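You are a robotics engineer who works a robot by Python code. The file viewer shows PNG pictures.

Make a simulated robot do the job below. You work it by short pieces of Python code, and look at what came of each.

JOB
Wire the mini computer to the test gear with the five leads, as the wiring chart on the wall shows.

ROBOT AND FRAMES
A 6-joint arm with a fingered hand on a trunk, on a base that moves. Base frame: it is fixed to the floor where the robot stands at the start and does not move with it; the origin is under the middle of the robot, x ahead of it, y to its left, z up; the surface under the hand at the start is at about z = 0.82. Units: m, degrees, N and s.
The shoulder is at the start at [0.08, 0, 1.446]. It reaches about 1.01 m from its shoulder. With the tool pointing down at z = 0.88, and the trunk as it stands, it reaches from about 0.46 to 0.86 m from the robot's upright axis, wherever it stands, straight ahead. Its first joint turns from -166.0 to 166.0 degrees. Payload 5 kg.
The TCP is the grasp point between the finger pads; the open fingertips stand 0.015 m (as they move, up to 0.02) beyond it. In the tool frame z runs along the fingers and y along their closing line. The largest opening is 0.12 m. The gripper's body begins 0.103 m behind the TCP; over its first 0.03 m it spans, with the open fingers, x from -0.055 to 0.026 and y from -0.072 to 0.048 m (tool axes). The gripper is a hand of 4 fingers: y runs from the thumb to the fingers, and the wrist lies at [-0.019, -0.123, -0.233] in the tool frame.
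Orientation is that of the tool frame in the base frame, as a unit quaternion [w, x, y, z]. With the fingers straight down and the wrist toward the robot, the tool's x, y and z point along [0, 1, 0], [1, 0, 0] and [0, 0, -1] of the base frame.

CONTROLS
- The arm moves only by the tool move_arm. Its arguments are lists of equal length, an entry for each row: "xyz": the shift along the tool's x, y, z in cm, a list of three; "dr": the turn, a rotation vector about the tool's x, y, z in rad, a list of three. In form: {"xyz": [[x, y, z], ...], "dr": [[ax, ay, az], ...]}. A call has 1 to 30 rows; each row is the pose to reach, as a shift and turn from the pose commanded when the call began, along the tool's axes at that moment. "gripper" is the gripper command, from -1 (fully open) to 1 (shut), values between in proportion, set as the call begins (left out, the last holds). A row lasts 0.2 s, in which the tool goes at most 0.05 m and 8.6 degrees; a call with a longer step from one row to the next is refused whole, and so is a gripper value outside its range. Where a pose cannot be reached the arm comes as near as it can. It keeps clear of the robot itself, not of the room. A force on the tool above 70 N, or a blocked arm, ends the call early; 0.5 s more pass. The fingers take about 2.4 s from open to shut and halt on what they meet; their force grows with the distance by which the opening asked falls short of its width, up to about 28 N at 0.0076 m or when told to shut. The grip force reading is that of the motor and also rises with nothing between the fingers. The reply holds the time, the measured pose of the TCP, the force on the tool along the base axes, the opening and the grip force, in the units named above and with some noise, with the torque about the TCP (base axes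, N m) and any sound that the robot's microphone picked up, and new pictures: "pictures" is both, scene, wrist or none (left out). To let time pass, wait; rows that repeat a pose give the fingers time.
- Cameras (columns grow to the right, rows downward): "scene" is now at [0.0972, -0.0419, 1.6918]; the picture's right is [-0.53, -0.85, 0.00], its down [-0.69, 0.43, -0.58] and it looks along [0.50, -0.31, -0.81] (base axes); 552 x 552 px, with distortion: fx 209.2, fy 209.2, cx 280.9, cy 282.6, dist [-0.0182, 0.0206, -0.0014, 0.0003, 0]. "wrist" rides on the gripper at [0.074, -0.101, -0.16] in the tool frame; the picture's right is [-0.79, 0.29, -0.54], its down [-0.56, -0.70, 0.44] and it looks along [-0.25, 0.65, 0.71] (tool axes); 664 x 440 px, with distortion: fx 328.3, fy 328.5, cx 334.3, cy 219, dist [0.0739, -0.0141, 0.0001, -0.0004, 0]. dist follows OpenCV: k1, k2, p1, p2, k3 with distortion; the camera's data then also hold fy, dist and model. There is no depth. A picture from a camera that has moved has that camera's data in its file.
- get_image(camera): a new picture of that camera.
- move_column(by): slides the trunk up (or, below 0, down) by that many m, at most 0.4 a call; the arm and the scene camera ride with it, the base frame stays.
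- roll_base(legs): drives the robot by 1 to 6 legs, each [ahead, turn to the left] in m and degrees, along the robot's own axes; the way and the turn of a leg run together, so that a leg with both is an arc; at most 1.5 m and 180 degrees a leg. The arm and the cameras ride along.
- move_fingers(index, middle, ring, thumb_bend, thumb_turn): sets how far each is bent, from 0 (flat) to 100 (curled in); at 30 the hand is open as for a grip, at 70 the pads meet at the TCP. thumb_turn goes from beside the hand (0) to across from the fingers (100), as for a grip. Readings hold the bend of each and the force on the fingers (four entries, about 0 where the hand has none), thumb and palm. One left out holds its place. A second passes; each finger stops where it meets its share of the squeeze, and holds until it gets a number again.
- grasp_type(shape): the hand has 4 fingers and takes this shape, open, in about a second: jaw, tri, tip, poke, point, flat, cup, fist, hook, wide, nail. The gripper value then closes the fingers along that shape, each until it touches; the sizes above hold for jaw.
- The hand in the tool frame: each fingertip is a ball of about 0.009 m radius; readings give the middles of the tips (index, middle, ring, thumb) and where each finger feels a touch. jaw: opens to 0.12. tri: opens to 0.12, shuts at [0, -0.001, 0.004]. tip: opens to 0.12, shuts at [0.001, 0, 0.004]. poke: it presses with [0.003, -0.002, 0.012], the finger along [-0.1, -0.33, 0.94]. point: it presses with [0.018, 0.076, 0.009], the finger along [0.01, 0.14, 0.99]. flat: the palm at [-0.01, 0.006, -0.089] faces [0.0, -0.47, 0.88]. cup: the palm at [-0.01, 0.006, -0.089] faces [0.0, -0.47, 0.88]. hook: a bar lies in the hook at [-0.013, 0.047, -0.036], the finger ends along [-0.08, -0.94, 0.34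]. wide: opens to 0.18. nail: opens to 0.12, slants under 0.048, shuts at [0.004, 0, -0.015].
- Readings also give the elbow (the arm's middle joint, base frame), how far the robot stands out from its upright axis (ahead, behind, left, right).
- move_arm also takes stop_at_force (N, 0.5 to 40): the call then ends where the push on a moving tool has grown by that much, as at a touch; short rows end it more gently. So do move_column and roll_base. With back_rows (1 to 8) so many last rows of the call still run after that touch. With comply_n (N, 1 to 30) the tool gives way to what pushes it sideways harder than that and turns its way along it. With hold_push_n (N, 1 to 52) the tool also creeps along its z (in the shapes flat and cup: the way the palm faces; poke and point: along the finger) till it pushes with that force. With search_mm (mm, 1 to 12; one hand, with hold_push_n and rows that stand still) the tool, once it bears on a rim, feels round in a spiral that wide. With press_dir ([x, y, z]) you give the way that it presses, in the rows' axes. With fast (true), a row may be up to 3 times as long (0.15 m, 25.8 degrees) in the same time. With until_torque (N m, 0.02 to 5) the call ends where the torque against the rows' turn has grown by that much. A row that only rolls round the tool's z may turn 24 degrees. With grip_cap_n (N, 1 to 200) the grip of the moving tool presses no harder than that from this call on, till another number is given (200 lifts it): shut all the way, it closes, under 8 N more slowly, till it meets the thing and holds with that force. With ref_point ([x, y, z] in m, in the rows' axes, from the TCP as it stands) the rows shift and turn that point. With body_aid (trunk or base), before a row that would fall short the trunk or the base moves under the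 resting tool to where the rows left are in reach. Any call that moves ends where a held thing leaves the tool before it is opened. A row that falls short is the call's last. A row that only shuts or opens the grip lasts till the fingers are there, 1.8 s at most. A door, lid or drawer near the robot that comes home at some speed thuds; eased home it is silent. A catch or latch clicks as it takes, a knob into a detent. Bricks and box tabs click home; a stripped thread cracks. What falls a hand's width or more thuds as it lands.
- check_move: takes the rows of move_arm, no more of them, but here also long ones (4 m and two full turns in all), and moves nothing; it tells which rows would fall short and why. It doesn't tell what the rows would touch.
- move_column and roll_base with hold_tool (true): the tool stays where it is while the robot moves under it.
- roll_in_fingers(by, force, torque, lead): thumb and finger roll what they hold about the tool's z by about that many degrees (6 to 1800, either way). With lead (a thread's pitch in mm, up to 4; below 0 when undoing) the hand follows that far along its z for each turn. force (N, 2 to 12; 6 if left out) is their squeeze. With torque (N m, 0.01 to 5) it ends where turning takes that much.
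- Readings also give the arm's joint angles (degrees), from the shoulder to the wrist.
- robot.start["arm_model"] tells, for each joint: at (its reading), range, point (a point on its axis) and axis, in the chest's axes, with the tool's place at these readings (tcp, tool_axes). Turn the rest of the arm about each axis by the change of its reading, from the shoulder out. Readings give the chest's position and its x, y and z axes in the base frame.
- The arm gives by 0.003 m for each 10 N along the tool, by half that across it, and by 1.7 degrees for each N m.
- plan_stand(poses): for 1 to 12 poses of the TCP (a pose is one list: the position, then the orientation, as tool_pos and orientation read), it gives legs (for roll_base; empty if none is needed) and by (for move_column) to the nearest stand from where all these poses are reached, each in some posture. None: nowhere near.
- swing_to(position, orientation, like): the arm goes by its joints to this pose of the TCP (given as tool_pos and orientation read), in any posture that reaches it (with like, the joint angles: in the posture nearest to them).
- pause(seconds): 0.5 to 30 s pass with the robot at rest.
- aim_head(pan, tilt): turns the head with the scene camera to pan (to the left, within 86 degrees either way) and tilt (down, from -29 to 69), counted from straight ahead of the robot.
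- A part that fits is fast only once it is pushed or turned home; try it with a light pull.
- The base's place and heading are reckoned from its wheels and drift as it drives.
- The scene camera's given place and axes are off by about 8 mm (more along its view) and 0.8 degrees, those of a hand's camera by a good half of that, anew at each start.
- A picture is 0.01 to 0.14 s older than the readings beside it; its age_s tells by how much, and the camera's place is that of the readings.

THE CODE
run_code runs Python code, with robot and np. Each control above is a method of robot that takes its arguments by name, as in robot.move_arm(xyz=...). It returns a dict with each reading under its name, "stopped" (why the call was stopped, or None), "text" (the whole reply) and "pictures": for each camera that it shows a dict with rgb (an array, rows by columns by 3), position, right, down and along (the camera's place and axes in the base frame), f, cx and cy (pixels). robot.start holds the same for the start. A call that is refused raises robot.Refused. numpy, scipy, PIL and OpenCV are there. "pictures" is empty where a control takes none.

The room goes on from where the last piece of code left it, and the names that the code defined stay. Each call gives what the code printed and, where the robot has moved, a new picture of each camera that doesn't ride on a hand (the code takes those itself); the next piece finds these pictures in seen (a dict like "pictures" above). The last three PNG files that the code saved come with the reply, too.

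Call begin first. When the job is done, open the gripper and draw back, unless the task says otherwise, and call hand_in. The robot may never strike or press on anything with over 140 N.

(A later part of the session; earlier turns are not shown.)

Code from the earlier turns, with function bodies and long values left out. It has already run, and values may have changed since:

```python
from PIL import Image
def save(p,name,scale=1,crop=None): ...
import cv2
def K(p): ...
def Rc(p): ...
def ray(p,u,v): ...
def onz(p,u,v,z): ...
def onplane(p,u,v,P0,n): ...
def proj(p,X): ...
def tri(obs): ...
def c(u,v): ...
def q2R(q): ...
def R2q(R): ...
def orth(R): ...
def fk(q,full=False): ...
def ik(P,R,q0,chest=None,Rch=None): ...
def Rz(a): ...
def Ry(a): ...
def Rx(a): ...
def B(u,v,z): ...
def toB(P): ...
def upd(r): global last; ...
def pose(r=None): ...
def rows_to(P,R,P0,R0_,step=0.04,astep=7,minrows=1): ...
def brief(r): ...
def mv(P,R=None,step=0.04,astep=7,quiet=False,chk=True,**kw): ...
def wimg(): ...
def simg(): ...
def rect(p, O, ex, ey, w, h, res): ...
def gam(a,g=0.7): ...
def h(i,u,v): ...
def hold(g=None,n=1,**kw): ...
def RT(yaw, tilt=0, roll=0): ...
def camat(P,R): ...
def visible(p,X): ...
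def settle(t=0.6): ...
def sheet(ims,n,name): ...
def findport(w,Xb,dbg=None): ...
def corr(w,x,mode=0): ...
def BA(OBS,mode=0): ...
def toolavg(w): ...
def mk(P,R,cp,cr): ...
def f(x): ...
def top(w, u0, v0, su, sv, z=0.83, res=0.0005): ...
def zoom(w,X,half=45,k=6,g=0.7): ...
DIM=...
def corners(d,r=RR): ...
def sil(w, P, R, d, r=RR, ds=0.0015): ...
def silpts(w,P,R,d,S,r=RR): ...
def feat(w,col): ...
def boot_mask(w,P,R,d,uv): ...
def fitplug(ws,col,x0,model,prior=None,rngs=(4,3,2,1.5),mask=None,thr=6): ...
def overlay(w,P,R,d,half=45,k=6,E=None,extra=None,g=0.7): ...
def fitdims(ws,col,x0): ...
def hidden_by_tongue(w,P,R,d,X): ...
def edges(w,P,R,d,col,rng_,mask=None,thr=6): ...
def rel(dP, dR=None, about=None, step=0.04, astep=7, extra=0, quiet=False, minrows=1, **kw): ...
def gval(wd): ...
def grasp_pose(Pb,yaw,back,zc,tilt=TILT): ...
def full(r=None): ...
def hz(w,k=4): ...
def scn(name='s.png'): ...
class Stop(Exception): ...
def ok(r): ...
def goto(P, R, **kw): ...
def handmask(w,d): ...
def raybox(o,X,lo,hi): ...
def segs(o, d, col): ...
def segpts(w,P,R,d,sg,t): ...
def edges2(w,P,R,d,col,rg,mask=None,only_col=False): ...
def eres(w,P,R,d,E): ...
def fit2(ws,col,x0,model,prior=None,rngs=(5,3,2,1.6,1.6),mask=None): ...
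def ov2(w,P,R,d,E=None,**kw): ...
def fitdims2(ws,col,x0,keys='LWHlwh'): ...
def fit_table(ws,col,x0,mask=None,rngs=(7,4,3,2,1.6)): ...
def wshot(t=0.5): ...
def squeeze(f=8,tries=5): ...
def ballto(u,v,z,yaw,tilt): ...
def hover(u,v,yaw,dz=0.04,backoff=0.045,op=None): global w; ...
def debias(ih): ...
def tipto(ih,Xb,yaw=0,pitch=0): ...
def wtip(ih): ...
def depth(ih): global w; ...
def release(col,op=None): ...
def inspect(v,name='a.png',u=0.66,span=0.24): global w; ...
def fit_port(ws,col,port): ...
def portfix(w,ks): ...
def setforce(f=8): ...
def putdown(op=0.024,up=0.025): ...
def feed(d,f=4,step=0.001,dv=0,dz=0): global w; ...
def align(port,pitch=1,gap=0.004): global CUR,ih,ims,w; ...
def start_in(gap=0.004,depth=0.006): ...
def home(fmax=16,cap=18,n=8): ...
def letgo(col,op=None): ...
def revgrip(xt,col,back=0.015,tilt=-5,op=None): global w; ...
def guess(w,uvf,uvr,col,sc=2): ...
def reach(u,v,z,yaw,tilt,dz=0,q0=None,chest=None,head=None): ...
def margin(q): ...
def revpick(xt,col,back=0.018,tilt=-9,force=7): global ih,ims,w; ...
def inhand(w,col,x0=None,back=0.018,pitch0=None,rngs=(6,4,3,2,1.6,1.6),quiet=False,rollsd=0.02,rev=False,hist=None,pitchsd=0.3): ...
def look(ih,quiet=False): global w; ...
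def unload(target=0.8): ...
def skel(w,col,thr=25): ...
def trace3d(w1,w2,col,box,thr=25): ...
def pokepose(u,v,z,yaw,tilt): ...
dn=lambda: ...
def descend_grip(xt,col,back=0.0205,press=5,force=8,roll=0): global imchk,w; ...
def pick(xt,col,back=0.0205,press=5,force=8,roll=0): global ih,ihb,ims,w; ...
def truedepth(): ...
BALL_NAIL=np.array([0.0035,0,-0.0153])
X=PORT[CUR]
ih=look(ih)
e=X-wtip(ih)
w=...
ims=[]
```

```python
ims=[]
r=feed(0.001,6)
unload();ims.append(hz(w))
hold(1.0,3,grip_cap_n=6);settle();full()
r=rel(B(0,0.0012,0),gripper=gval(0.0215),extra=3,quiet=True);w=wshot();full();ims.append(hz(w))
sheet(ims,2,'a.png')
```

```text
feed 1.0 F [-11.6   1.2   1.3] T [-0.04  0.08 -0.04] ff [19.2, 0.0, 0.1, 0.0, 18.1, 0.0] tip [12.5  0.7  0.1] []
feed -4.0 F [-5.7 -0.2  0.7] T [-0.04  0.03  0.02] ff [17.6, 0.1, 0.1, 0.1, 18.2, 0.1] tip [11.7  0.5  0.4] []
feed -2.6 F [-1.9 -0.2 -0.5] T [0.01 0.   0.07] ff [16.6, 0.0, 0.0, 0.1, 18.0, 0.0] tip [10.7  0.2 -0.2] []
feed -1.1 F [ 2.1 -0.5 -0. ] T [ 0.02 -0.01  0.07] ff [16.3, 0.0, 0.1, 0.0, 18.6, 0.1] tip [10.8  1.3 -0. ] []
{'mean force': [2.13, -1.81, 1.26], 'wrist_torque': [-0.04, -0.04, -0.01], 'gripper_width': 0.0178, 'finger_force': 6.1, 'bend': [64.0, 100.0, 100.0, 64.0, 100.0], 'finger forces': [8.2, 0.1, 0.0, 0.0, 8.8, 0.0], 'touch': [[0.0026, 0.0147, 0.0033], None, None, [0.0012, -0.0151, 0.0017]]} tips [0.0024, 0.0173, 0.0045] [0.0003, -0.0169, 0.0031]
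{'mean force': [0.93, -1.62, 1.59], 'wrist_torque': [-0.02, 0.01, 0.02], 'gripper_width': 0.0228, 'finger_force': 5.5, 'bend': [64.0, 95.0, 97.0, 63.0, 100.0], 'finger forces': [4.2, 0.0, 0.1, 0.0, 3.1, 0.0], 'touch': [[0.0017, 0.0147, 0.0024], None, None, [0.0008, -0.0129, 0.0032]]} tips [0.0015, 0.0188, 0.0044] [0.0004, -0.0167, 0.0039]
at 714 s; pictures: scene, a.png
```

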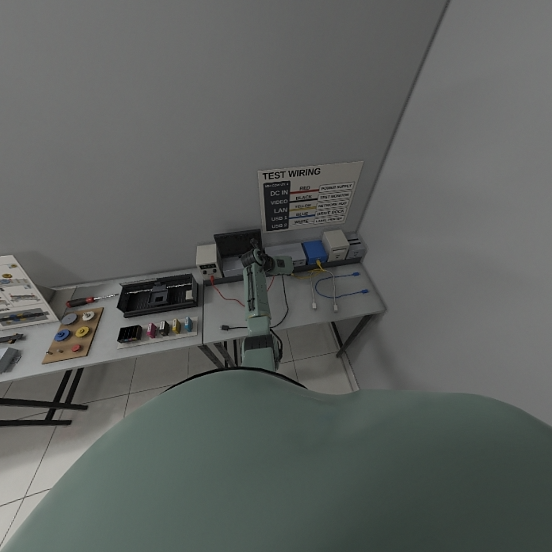

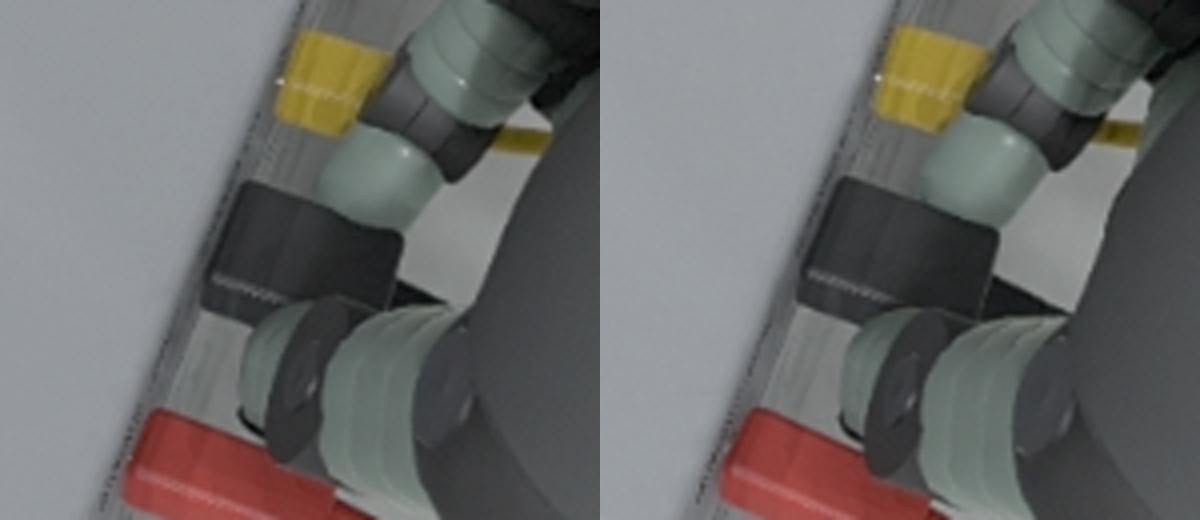

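```python
ims=[]
for dz in (0.003,0.004,0.008):
    r=rel(B(-0.001,0,dz),step=0.0015,stop_at_force=6,quiet=True);w=wshot();full();ims.append(hz(w));ok(r)
ok(rel(B(-0.02,0,0.03),step=0.01,stop_at_force=4,quiet=True))
ok(mv(*ballto(0.68,-0.16,0.94,10,25),quiet=True));w=wshot();save(w,'b.png',2)
ims+=[cv2.resize(fit_port([w],c_,p_),(600,520)) for c_,p_ in (('r','dcin'),('k','vid'),('y','lan'))]
sheet(ims,3,'a.png');s=scn()
```

```text
{'mean force': [0.24, -2.38, -1.17], 'wrist_torque': [-0.05, 0.02, 0.03], 'gripper_width': 0.0201, 'finger_force': 3.4, 'bend': [63.0, 100.0, 100.0, 64.0, 100.0], 'finger forces': [4.0, 0.0, 0.0, 0.0, 2.0, 0.0], 'touch': [[0.0024, 0.0119, 0.0042], None, None, [0.0004, -0.0093, 0.0036]]} tips [0.002, 0.0192, 0.0047] [0.0014, -0.017, 0.003]
{'mean force': [-0.73, -1.4, 0.49], 'wrist_torque': [-0.02, -0.01, -0.02], 'gripper_width': 0.0197, 'finger_force': 0.0, 'bend': [61.0, 93.0, 95.0, 63.0, 100.0], 'finger forces': [0.0, 0.0, 0.0, 0.0, 2.0, 0.0], 'touch': [None, None, None, [-0.0015, -0.0291, 0.0068]]} tips [0.001, 0.0201, 0.0054] [-0.0003, -0.0192, 0.0032]
Traceback (most recent call last):
  File "code94", line 3, in <module>
    r=rel(B(-0.001,0,dz),step=0.0015,stop_at_force=6,quiet=True);w=wshot();full();ims.append(hz(w));ok(r)
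                                                                                                    ~~^^^
  File "code23", line 9, in ok
    if r['stopped']: raise Stop(r['stopped'])
                     ^^^^^^^^^^^^^^^^^^^^^^^^
Stop: stopped in row 3: the held thing left the tool; the commanded pose is now the measured one
at 718 s; pictures: scene
```

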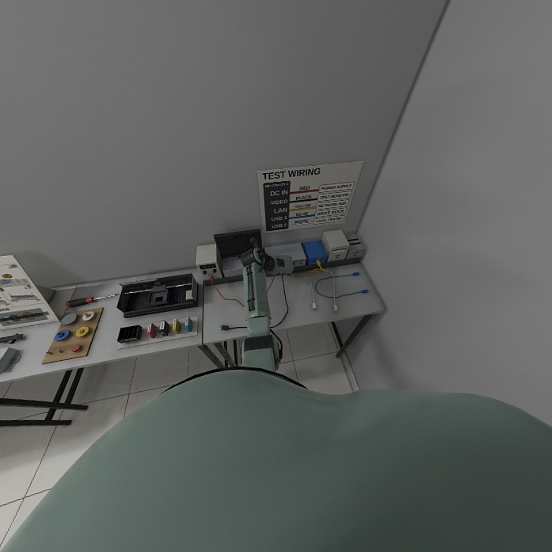

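```python
r=ok(rel(B(-0.001,0,0.008),step=0.002,stop_at_force=6,quiet=True));w=wshot();full();ims.append(hz(w))
ok(rel(B(-0.02,0,0.03),step=0.01,stop_at_force=4,quiet=True))
ok(mv(*ballto(0.68,-0.16,0.94,10,25),quiet=True));w=wshot();save(w,'b.png',2)
ims+=[cv2.resize(fit_port([w],c_,p_),(600,520)) for c_,p_ in (('r','dcin'),('k','vid'),('y','lan'))]
sheet(ims,3,'a.png');s=scn()
```

```text
{'mean force': [0.16, -0.13, 0.11], 'wrist_torque': [0.0, -0.02, 0.0], 'gripper_width': 0.0216, 'finger_force': 0.0, 'bend': [61.0, 93.0, 95.0, 62.0, 100.0], 'finger forces': [0.1, 0.1, 0.0, 0.0, 0.0, 0.1]} tips [0.001, 0.0201, 0.0054] [-0.0002, -0.021, 0.0033]
dcin gap mm -0.6 [1.3 0.8] [-4.2 -1.2  2.9] (92, 0.88)
vid gap mm -1.5 [ 0.9 -0.1] [-1.3 -0.   1. ] (98, 0.47)
lan gap mm -1.1 [0.6 0.3] [ 2.1 -0.9  1.3] (81, 0.68)
at 723 s; pictures: scene, b.png, a.png, s.png
```

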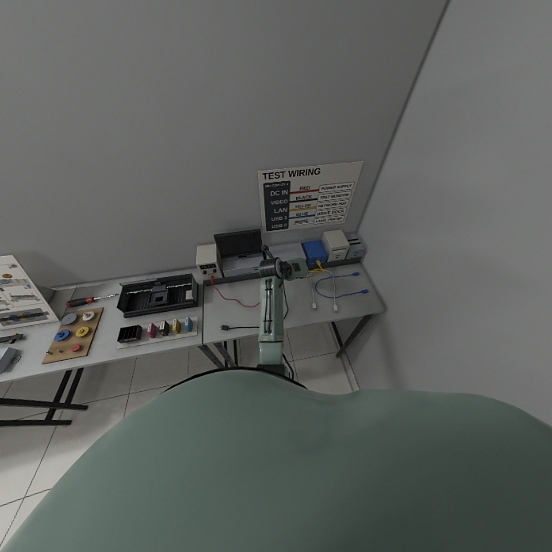

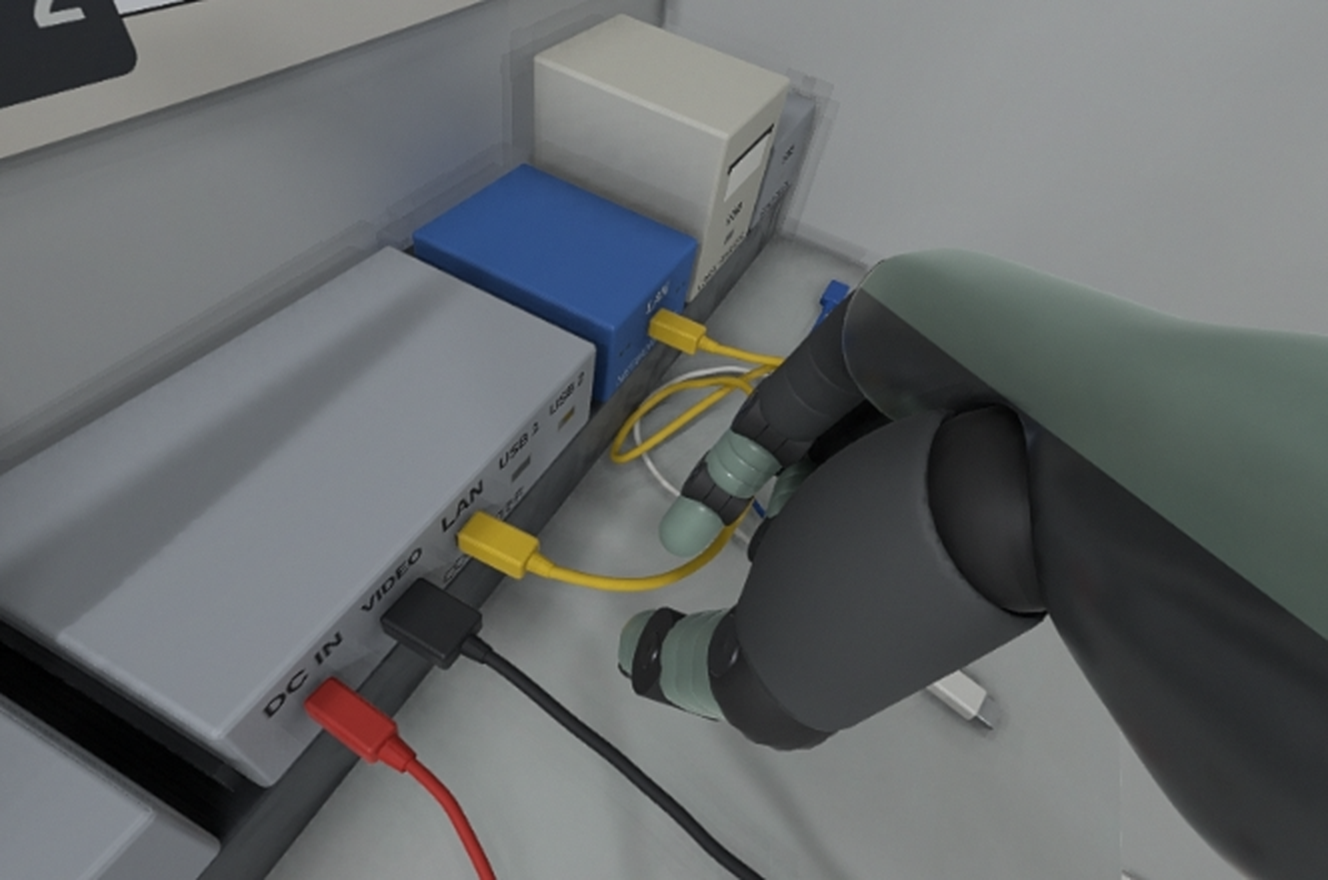

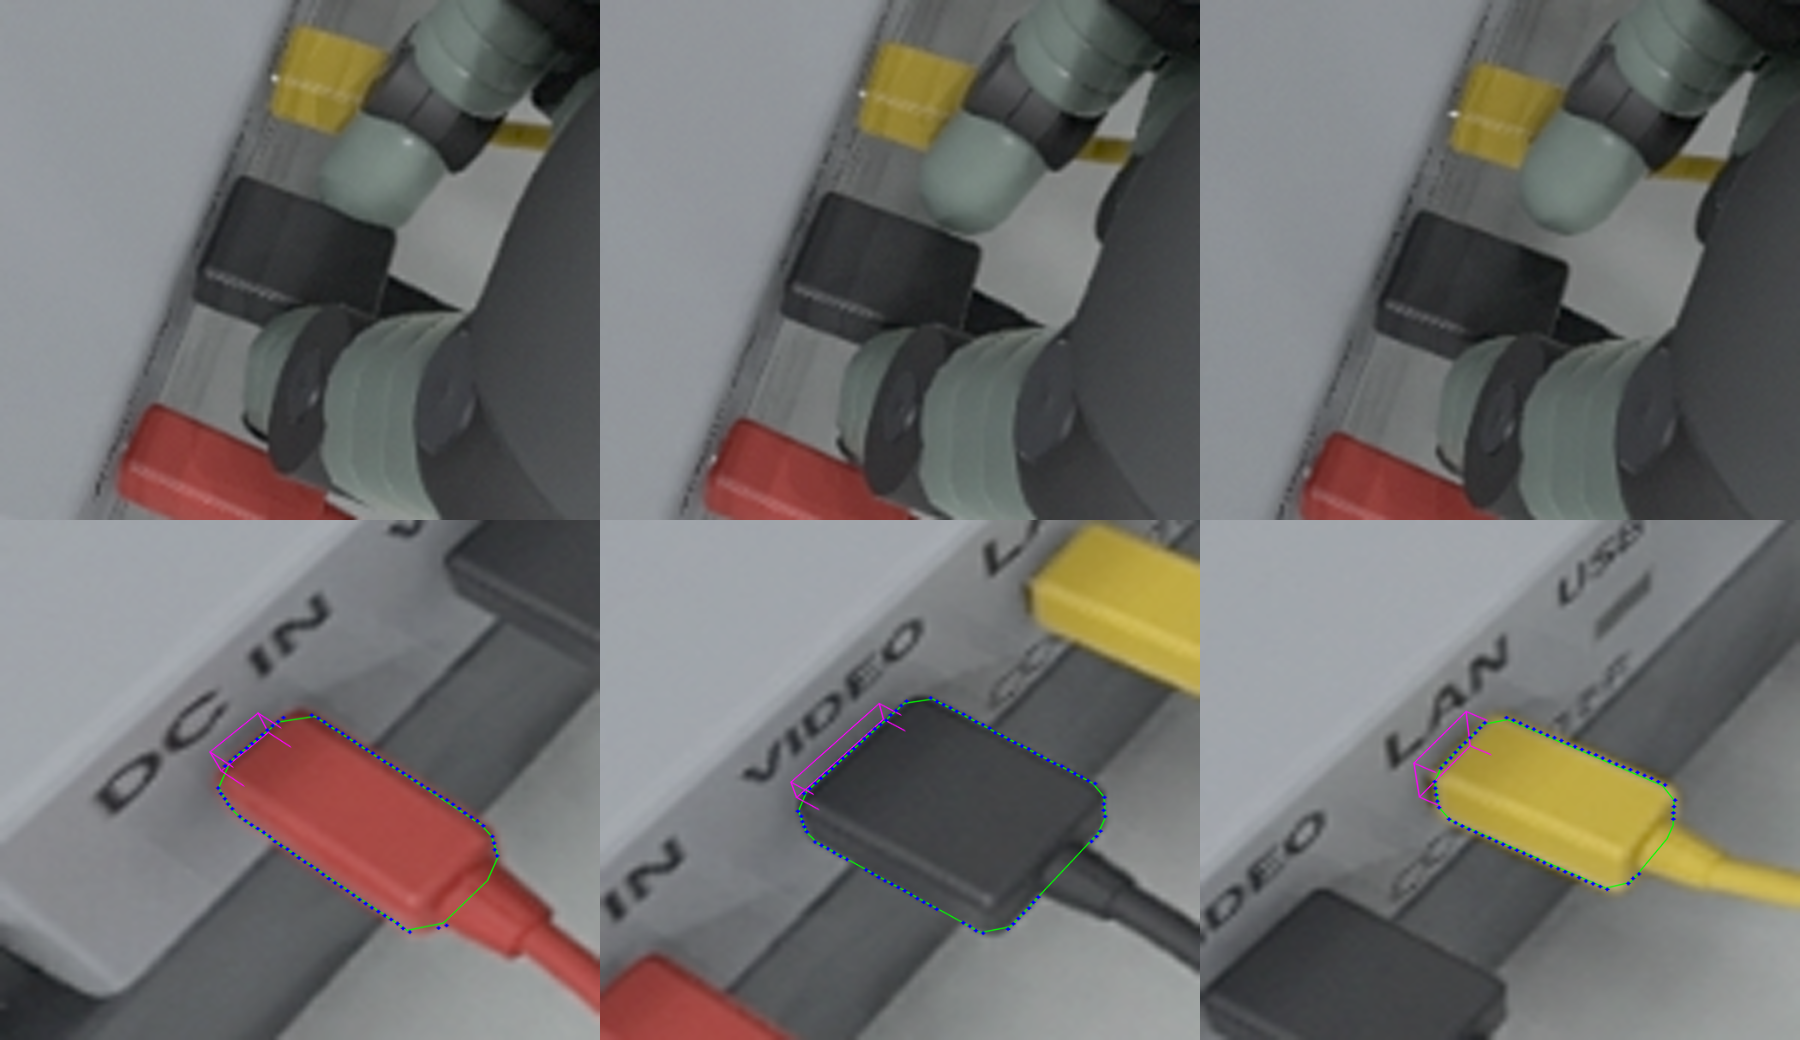

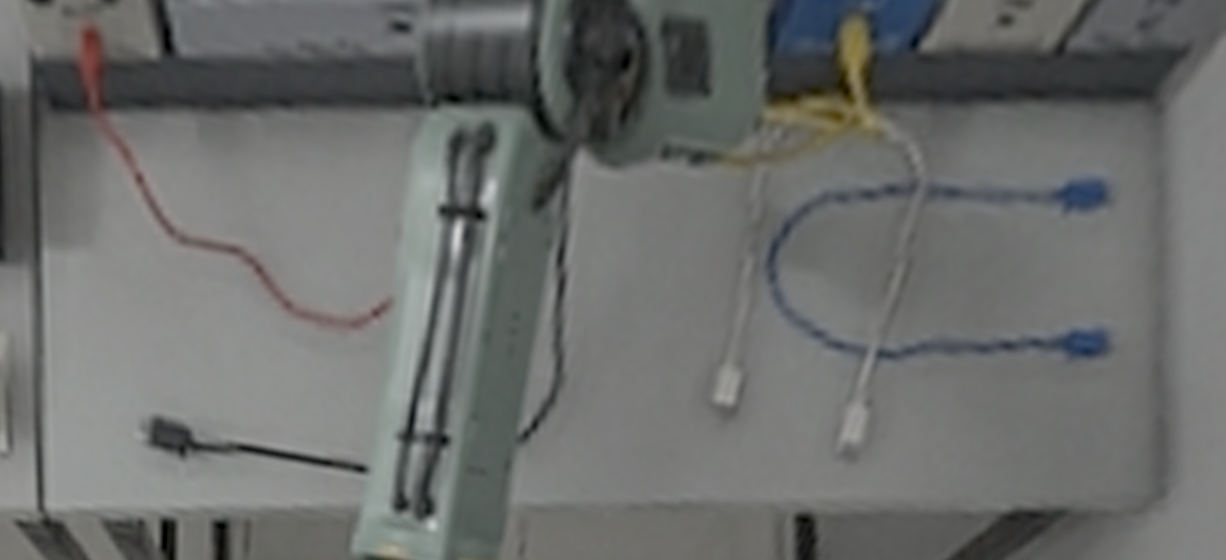

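```python
ok(mv(*ballto(0.60,-0.05,1.0,20,12),quiet=True))
r=upd(robot.grasp_type(shape='nail'));BALL=BALL_NAIL;TILT=12
ok(hold(gval(DIM['k']['W']+0.012),8))
ok(mv(*ballto(0.52,0.10,0.93,80,12),quiet=True))
hover(0.524,0.185,80,dz=0.05);save(w,'a.png',2);full()
```

```text
{'mean force': [0.17, 0.05, -0.25], 'wrist_torque': [0.02, 0.02, 0.02], 'gripper_width': 0.0319, 'finger_force': 0.1, 'bend': [71.0, 93.0, 95.0, 48.0, 100.0], 'finger forces': [0.0, 0.0, 0.0, 0.0, 0.0, 0.0]} tips [0.0033, 0.0246, -0.0145] [0.0035, -0.0258, -0.017]
at 733 s; pictures: scene, a.png
```

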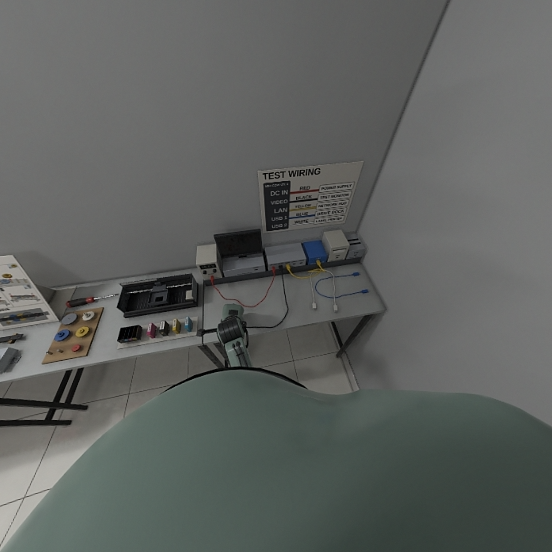

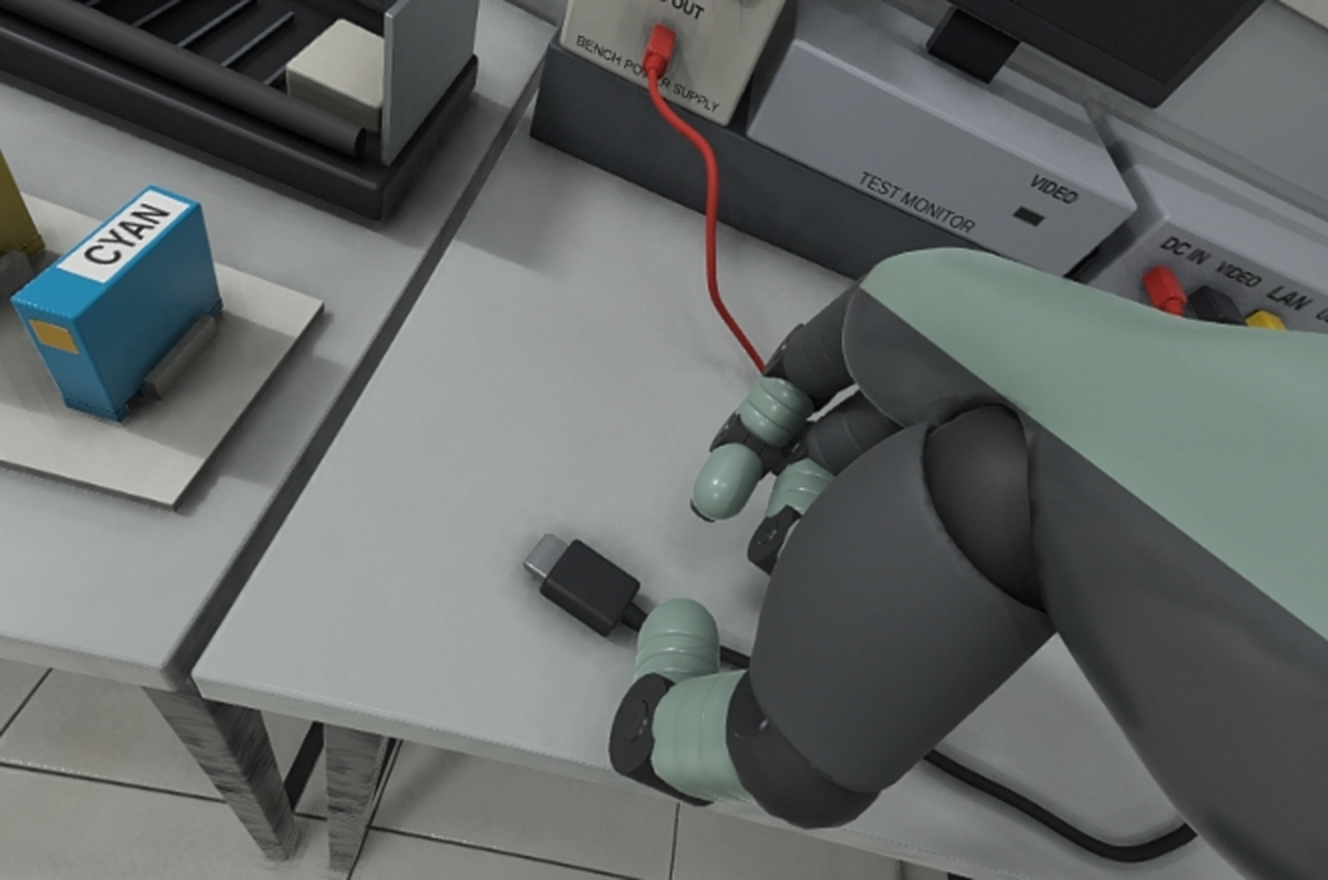

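```python
x0=guess(w,(558,562),(622,602),'k');print(x0)
xt,im=fit_table(w,'k',x0,mask=handmask(w,None))
try:
    pick(xt,'k',back=0.020)
finally:
    sheet([im]+[cv2.resize(i,(600,600)) for i in ims],2,'a.png')
```

```text
[ 0.5237  0.1774 73.3916]
table fit k [0.5238 0.1766] 70.4 pitch -0.5 (153, 0.57)
table fit k [0.5236 0.1765] 70.7 pitch -0.2 (131, 0.7)
{'mean force': [-0.43, 0.05, 6.26], 'wrist_torque': [0.04, 0.05, 0.0], 'gripper_width': 0.0315, 'finger_force': 0.0, 'bend': [71.0, 93.0, 95.0, 48.0, 100.0], 'finger forces': [1.0, 0.1, 0.0, 0.0, 5.4, 0.0], 'touch': [[-0.0019, 0.0192, -0.0066], None, None, [-0.002, -0.0201, -0.007]]} tips [0.0032, 0.0251, -0.0148] [0.0022, -0.0264, -0.0161]
ball at [0.5171 0.1581 0.8302]
{'mean force': [-0.64, -0.06, 3.99], 'wrist_torque': [-0.02, 0.01, 0.03], 'gripper_width': 0.0157, 'finger_force': 7.7, 'bend': [74.0, 100.0, 100.0, 48.0, 100.0], 'finger forces': [8.9, 0.0, 0.0, 0.0, 8.7, 0.0], 'touch': [[0.0026, 0.0104, -0.0111], None, None, [0.0031, -0.0118, -0.0147]]} tips [0.0047, 0.0151, -0.0148] [0.0025, -0.0188, -0.0169]
in hand [  2.5  -1.6 -11.4] ypr [  4.2 -12.   -0.1] e 3.7 sc 0.001 sd [0.3 0.7 1. ] (111, 0.78) | world mid [0.5158 0.1579 0.8244] tip [0.5235 0.1862 0.8246] ypr [74.8  0.3 -0.2]
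   on bench: debiased tip z 0.8246 should be 0.8256
cap 18.2 force 8.4
in hand [  2.6  -2.8 -12.4] ypr [  5.4 -13.   -0.7] e 3.2 sc 0.011 sd [0.3 0.7 1.1] (115, 0.7) | world mid [0.5138 0.1581 0.8366] tip [0.521  0.1865 0.8362] ypr [75.8 -0.8 -0.6]
{'mean force': [-0.19, -0.12, 0.07], 'wrist_torque': [-0.04, -0.01, 0.0], 'gripper_width': 0.0143, 'finger_force': 9.1, 'bend': [74.0, 100.0, 100.0, 48.0, 100.0], 'finger forces': [7.4, 0.1, 0.1, 0.0, 7.4, 0.1], 'touch': [[0.0037, 0.0073, -0.0144], None, None, [0.0038, -0.0126, -0.017]]} tips [0.0051, 0.0138, -0.0141] [0.0032, -0.0201, -0.0182]
at 746 s; pictures: scene, a.png
```

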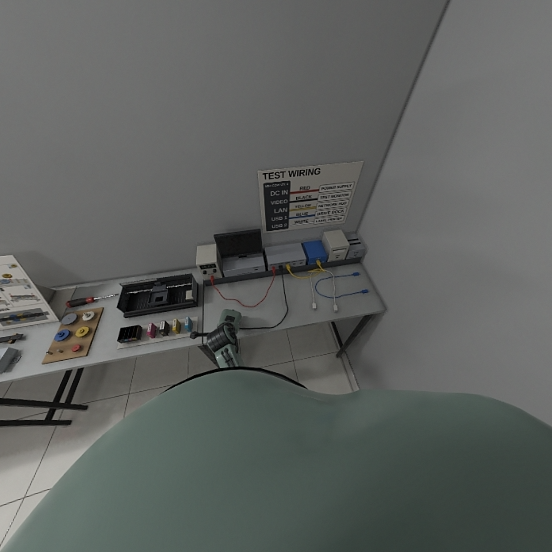

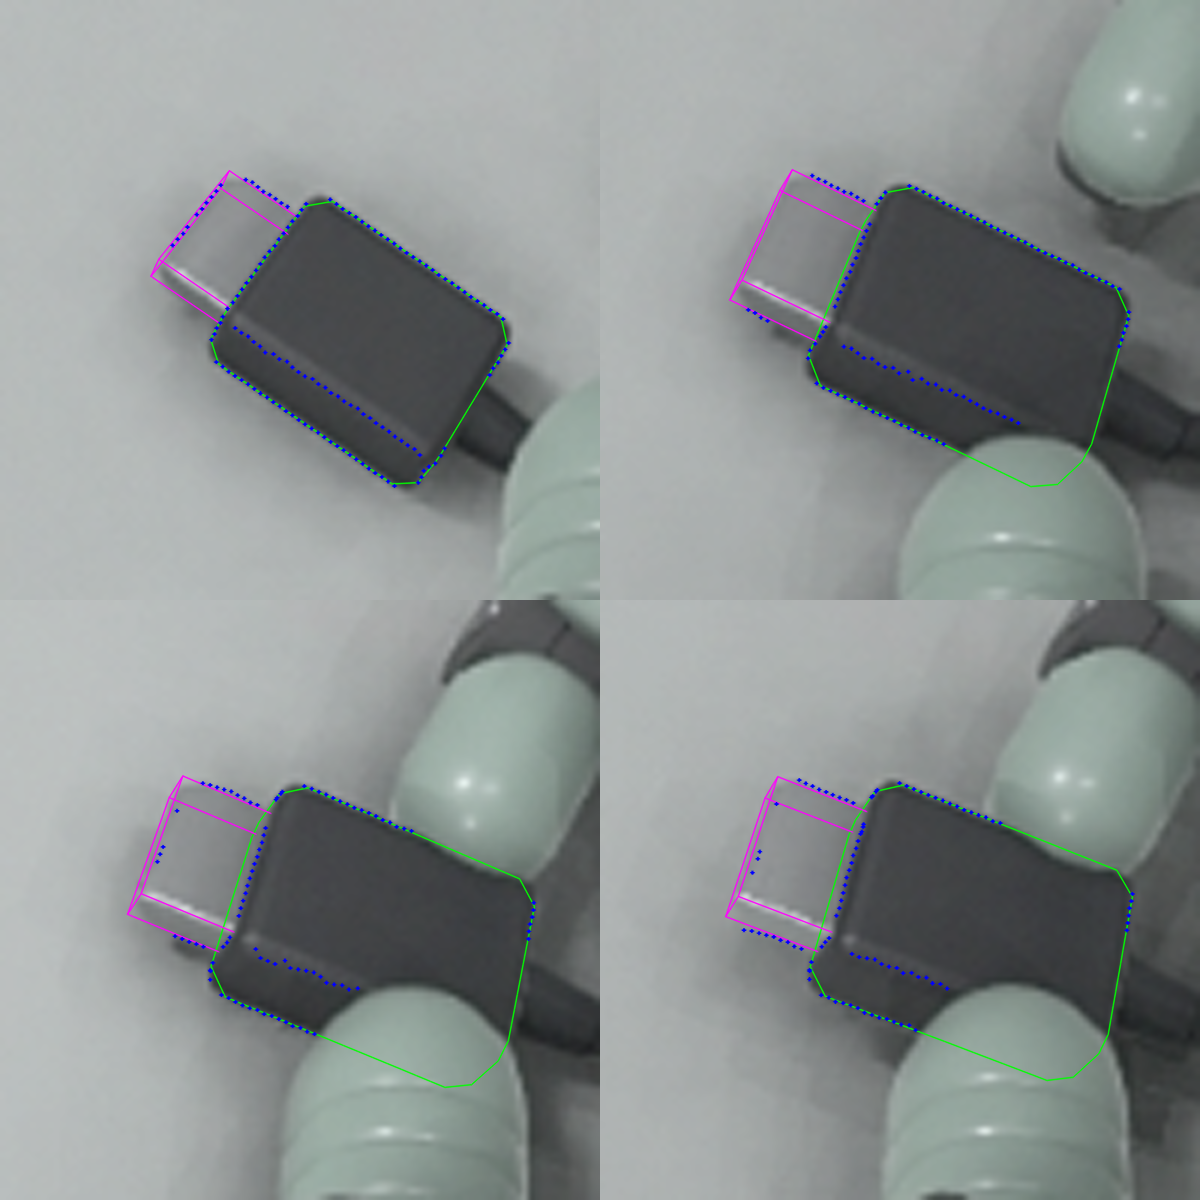

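```python
ok(rel([0,0,0.05],step=0.012,quiet=True));ih=look(ih)
ok(goto(*tipto(ih,[0.61,0.11,0.915],yaw=40),step=0.015,astep=4,quiet=True));ih=look(ih)
ok(goto(*tipto(ih,[0.72,-0.005,0.905],yaw=0),step=0.015,astep=4,quiet=True));ih=look(ih);full()
print(portfix(w,['mvid']))
save(w,'a.png',2);Image.fromarray(ih['im']).save('b.png');s=scn()
```

```text
in hand [  2.5  -2.9 -12.1] ypr [  5.3 -11.1   0.3] e 3.2 sc 0.001 sd [0.3 0.6 0.9] (100, 0.49) | world mid [0.5132 0.1583 0.8861] tip [0.5204 0.1867 0.8867] ypr [75.7  1.2  0.5]
in hand [  3.1  -2.9 -11.8] ypr [  2.9 -10.4  -0.2] e 2.8 sc 0.004 sd [0.3 0.6 1. ] (103, 0.76) | world mid [0.5901 0.093  0.915 ] tip [0.6133 0.1109 0.9153] ypr [37.7  0.6 -0.8]
in hand [  2.9  -2.7 -11.9] ypr [  4.6 -10.9   1.3] e 3.2 sc 0.005 sd [0.3 0.7 1.1] (102, 0.72) | world mid [ 0.6886 -0.0061  0.9047] tip [ 0.7179 -0.0053  0.9046] ypr [ 1.5 -0.3  1.4]
{'mean force': [-0.1, -0.22, -0.67], 'wrist_torque': [0.0, -0.03, 0.02], 'gripper_width': 0.0131, 'finger_force': 8.0, 'bend': [73.0, 100.0, 100.0, 48.0, 100.0], 'finger forces': [7.5, 0.0, 0.0, 0.0, 7.6, 0.1], 'touch': [[0.0046, 0.0081, -0.0137], None, None, [0.0025, -0.0116, -0.0159]]} tips [0.0048, 0.0147, -0.0143] [0.0023, -0.0183, -0.017]
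{}
at 754 s; pictures: scene, a.png, b.png, s.png
```

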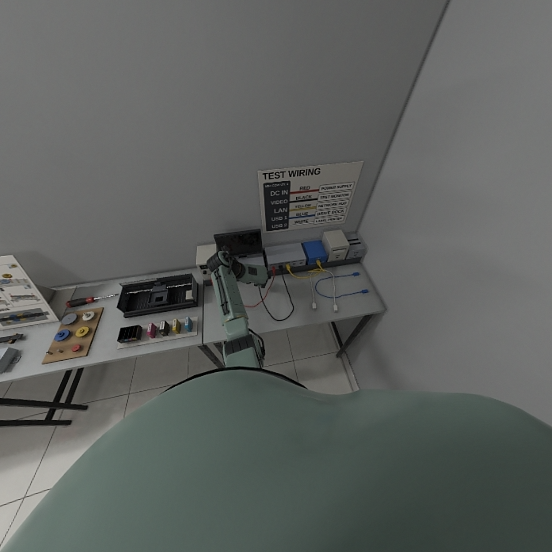

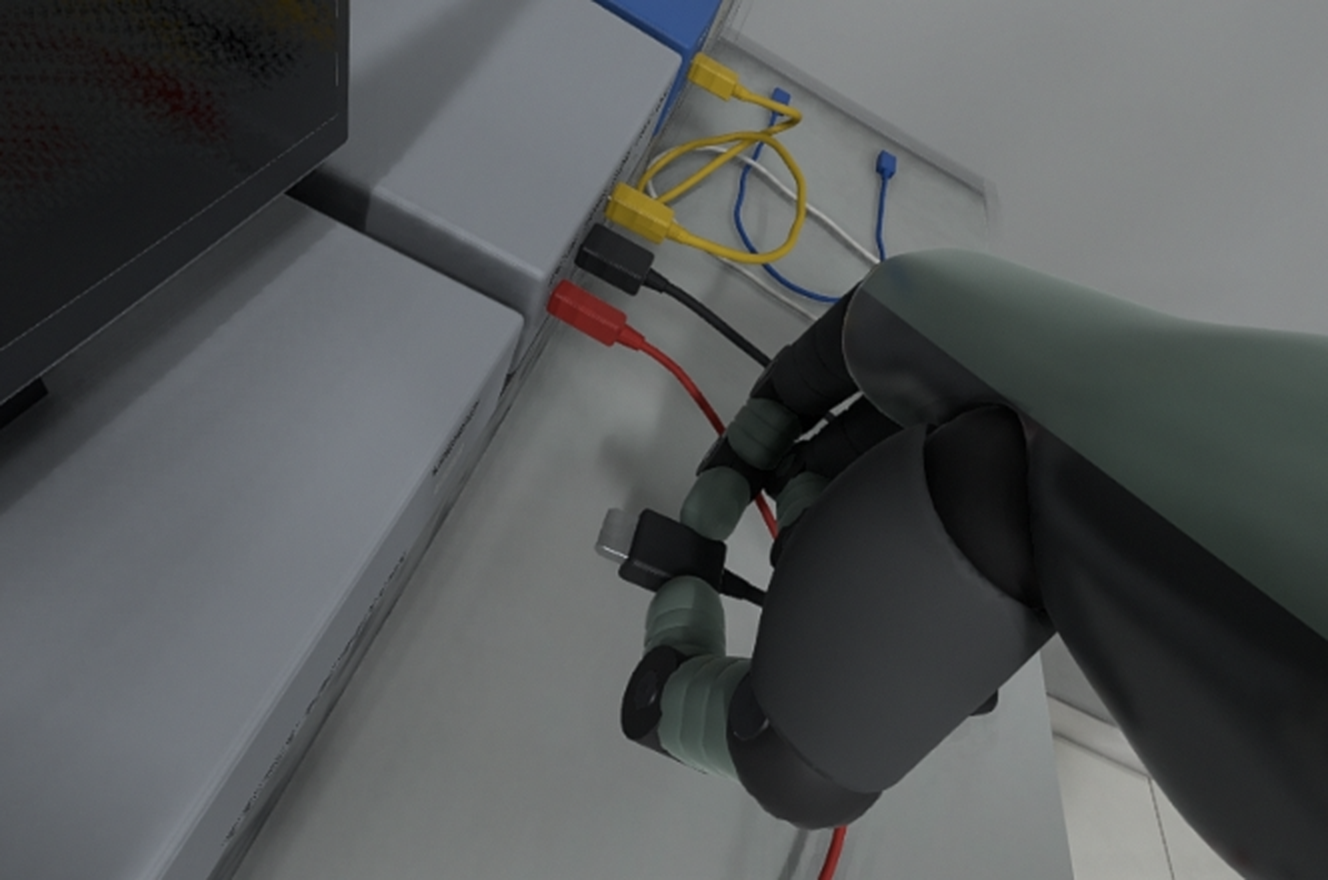

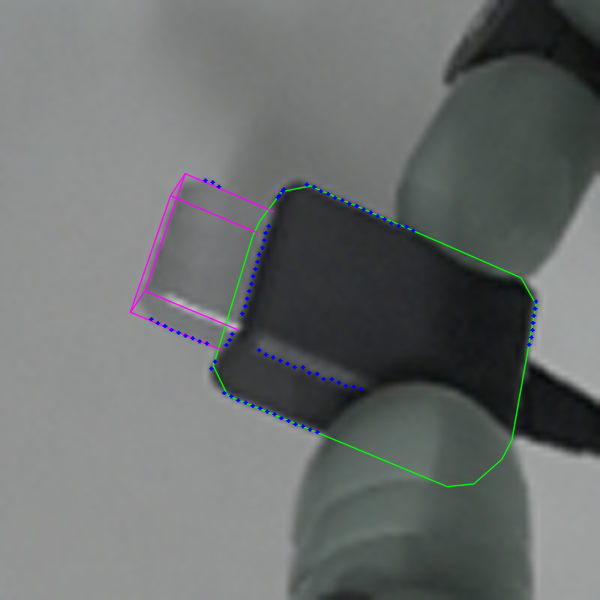

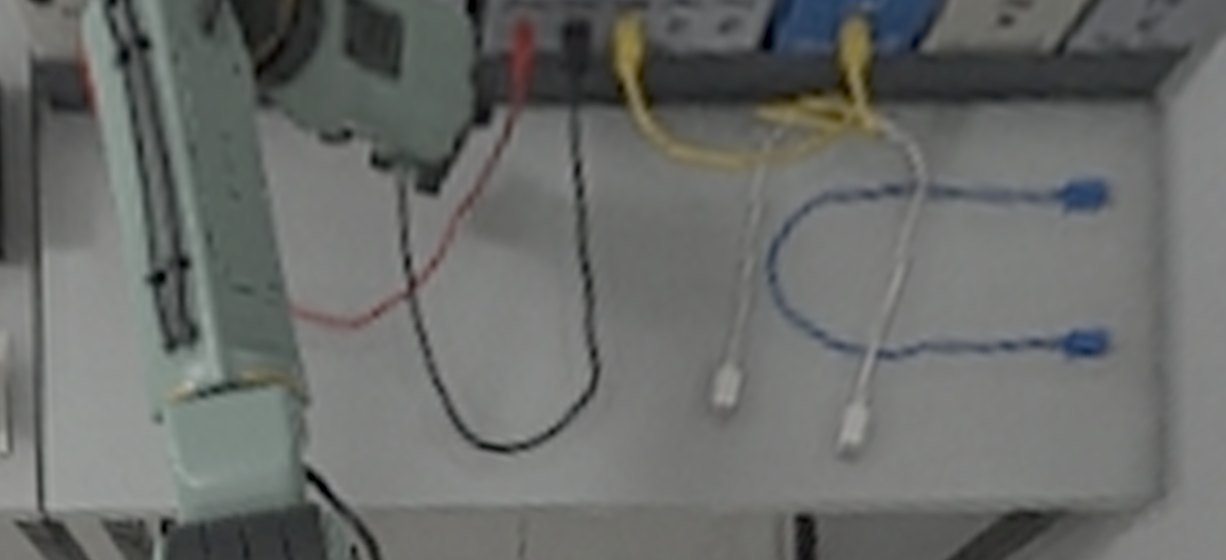

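```python
align('mvid',pitch=0)
print(start_in());truedepth();full()
sheet(ims,2,'a.png');save(w,'b.png',2)
```

```text
final q [ 13.  39.   0.  49. -40. -88. 108.] 0.0 final cam [0.7949 0.0911 1.0518]
in hand [  2.9  -2.6 -11.7] ypr [  3.3 -10.8   0.9] e 2.8 sc 0.002 sd [0.3 0.7 1.1] (104, 0.67) | world mid [ 0.7158 -0.0087  0.8936] tip [ 0.745  -0.0093  0.8937] ypr [-1.1  0.1  0. ]
tip err [-2.5  0.3 -1.2]
tip err [-2.8 -0.4  1. ]
feed 4.0 F [-0.6  0.6 -0.6] T [-0.02  0.01  0.  ] ff [8.4, 0.0, 0.0, 0.0, 9.1, 0.1] tip [ 1.2 -0.6  1.9] []
feed 3.0 F [-4.2  0.6  0.1] T [ 0.   -0.01  0.01] ff [14.7, 0.0, 0.1, 0.1, 15.1, 0.1] tip [ 3.2 -2.   0.7] []
feed 3.0 F [-6.  -0.4  0.1] T [ 0.01 -0.08  0.  ] ff [15.1, 0.1, 0.0, 0.0, 15.1, 0.1] tip [ 4.  -2.   0.4] []
False
gap to face mm 5.9 of 9.299999999999999
{'mean force': [-5.74, 1.83, 0.1], 'wrist_torque': [-0.02, -0.08, 0.0], 'gripper_width': 0.013, 'finger_force': 18.3, 'bend': [74.0, 100.0, 100.0, 48.0, 100.0], 'finger forces': [15.1, 0.1, 0.0, 0.0, 15.1, 0.1], 'touch': [[0.0037, 0.008, -0.0128], None, None, [0.0039, -0.0115, -0.0151]]} tips [0.006, 0.0133, -0.0148] [0.002, -0.0193, -0.0169]
at 764 s; pictures: scene, a.png, b.png
```

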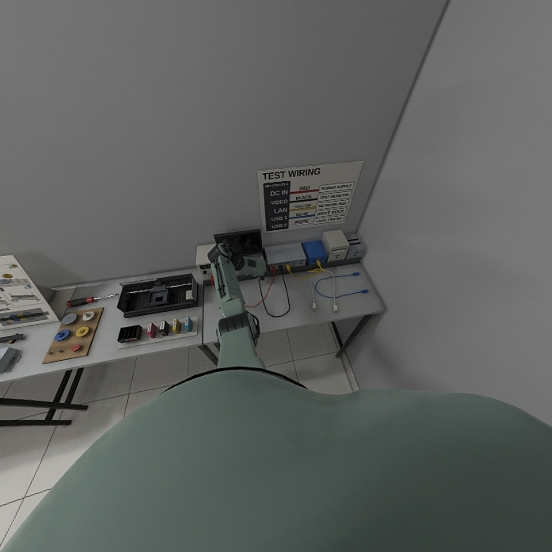

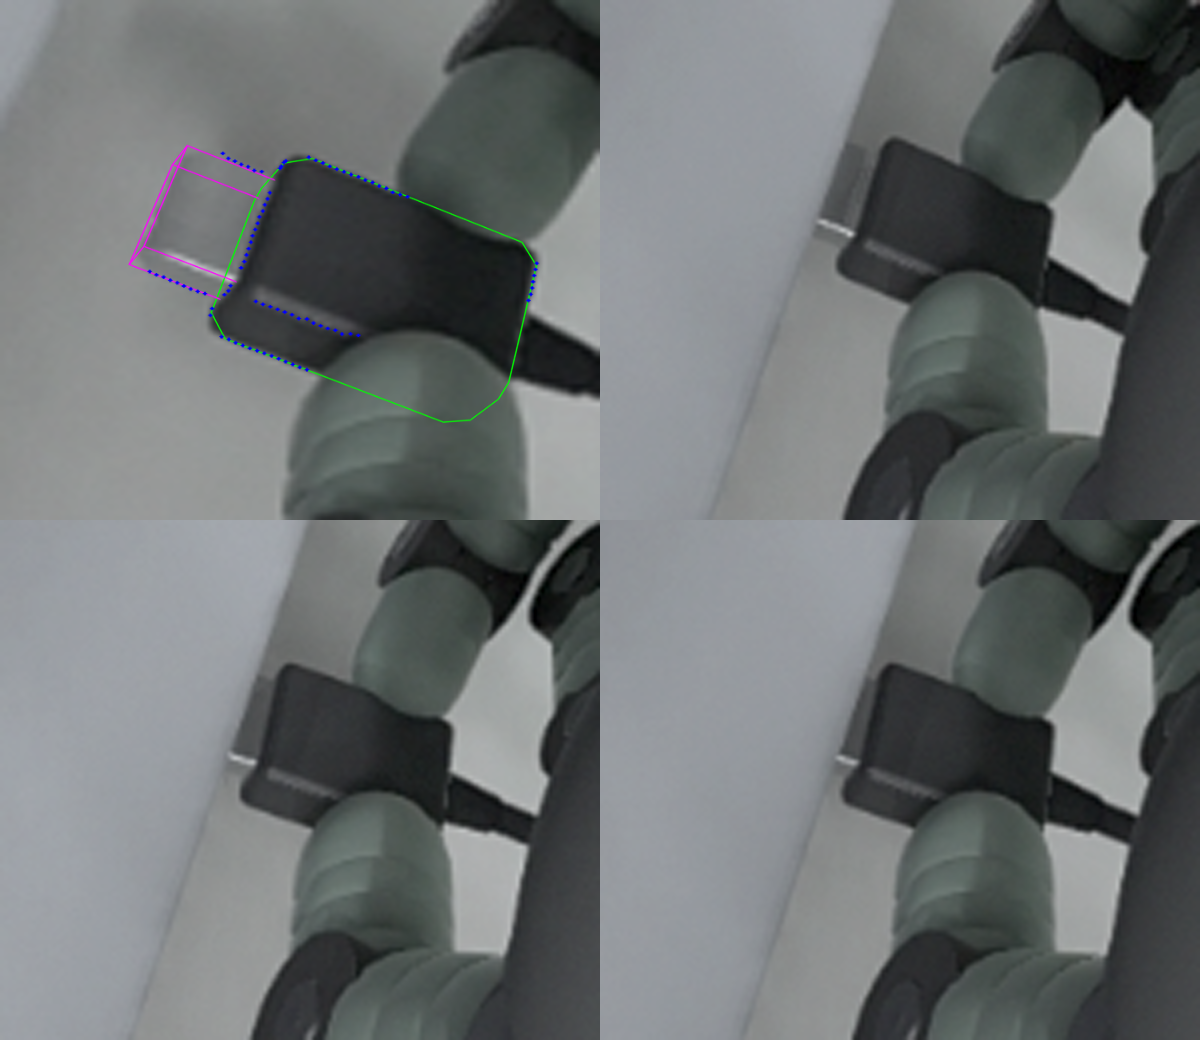

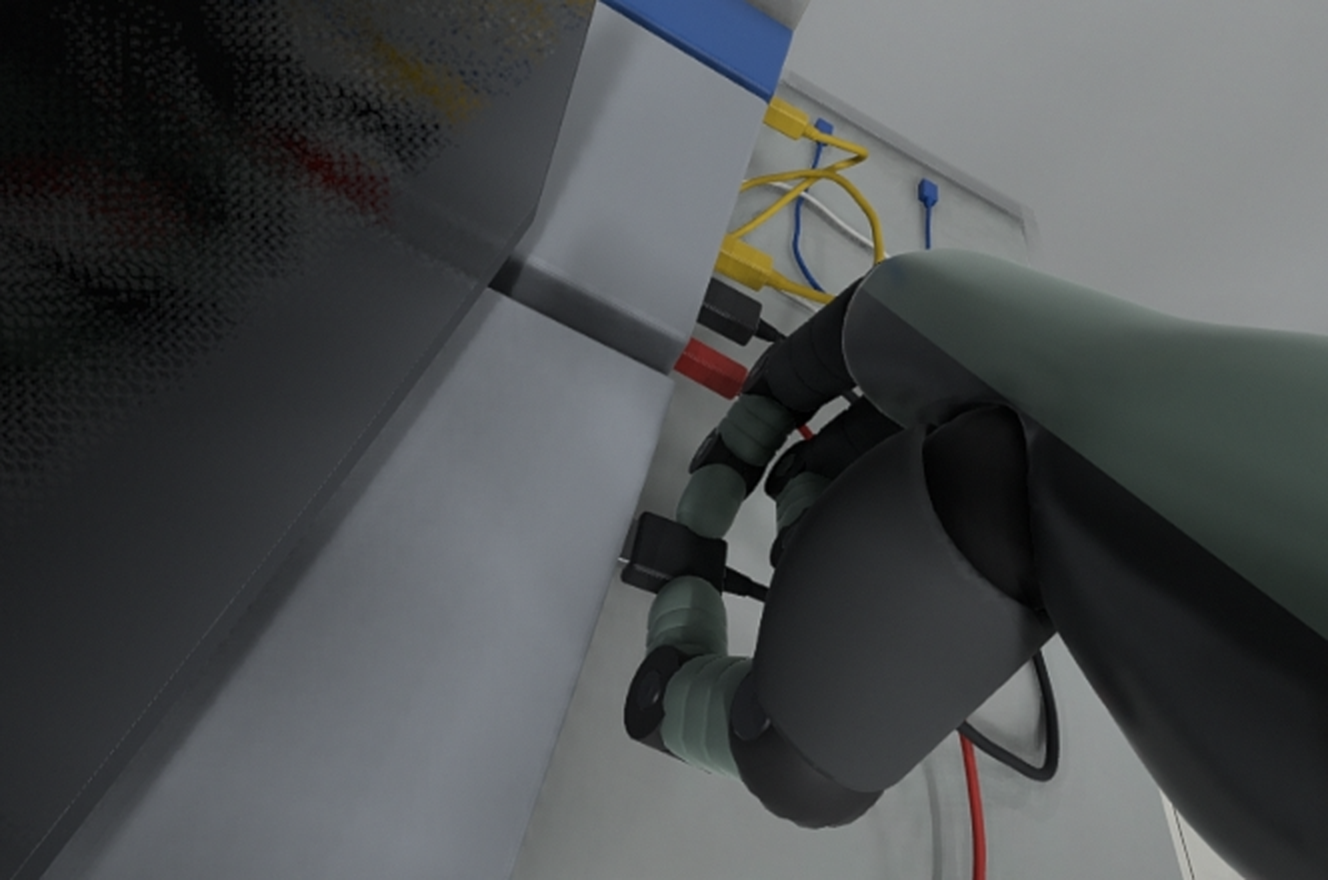

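```python
ims=[]
print(home(fmax=17));full();truedepth()
sheet(ims,2,'a.png')
```

```text
feed 2.0 F [-9.4 -0.1  0.3] T [ 0.   -0.14  0.01] ff [15.1, 0.1, 0.0, 0.0, 15.7, 0.0] tip [ 6.4 -1.4  0.6] []
feed 2.0 F [-11.7   0.7   1.4] T [-0.04 -0.2   0.07] ff [14.8, 0.0, 0.0, 0.0, 16.3, 0.0] tip [ 5.7 -0.8  0.4] []
feed 2.0 F [-9.9  1.5  0.6] T [ 0.   -0.15  0.05] ff [14.9, 0.0, 0.0, 0.1, 16.7, 0.0] tip [ 9.8 -0.9  1. ] ['heard: snap']
feed 1.5 F [-12.1   1.2  -0.3] T [ 0.02 -0.18  0.03] ff [14.9, 0.0, 0.1, 0.0, 16.8, 0.0] tip [10.1 -0.8  1.1] []
True
{'mean force': [-10.84, 5.56, -0.27], 'wrist_torque': [-0.05, -0.17, 0.03], 'gripper_width': 0.0126, 'finger_force': 17.8, 'bend': [74.0, 100.0, 100.0, 48.0, 100.0], 'finger forces': [14.9, 0.0, 0.1, 0.0, 16.8, 0.0], 'touch': [[0.0051, 0.0081, -0.0139], None, None, [0.0037, -0.0116, -0.0143]]} tips [0.0055, 0.0141, -0.0154] [0.0039, -0.0188, -0.0179]
gap to face mm 0.4 of 9.299999999999999
at 769 s; pictures: scene, a.png
```

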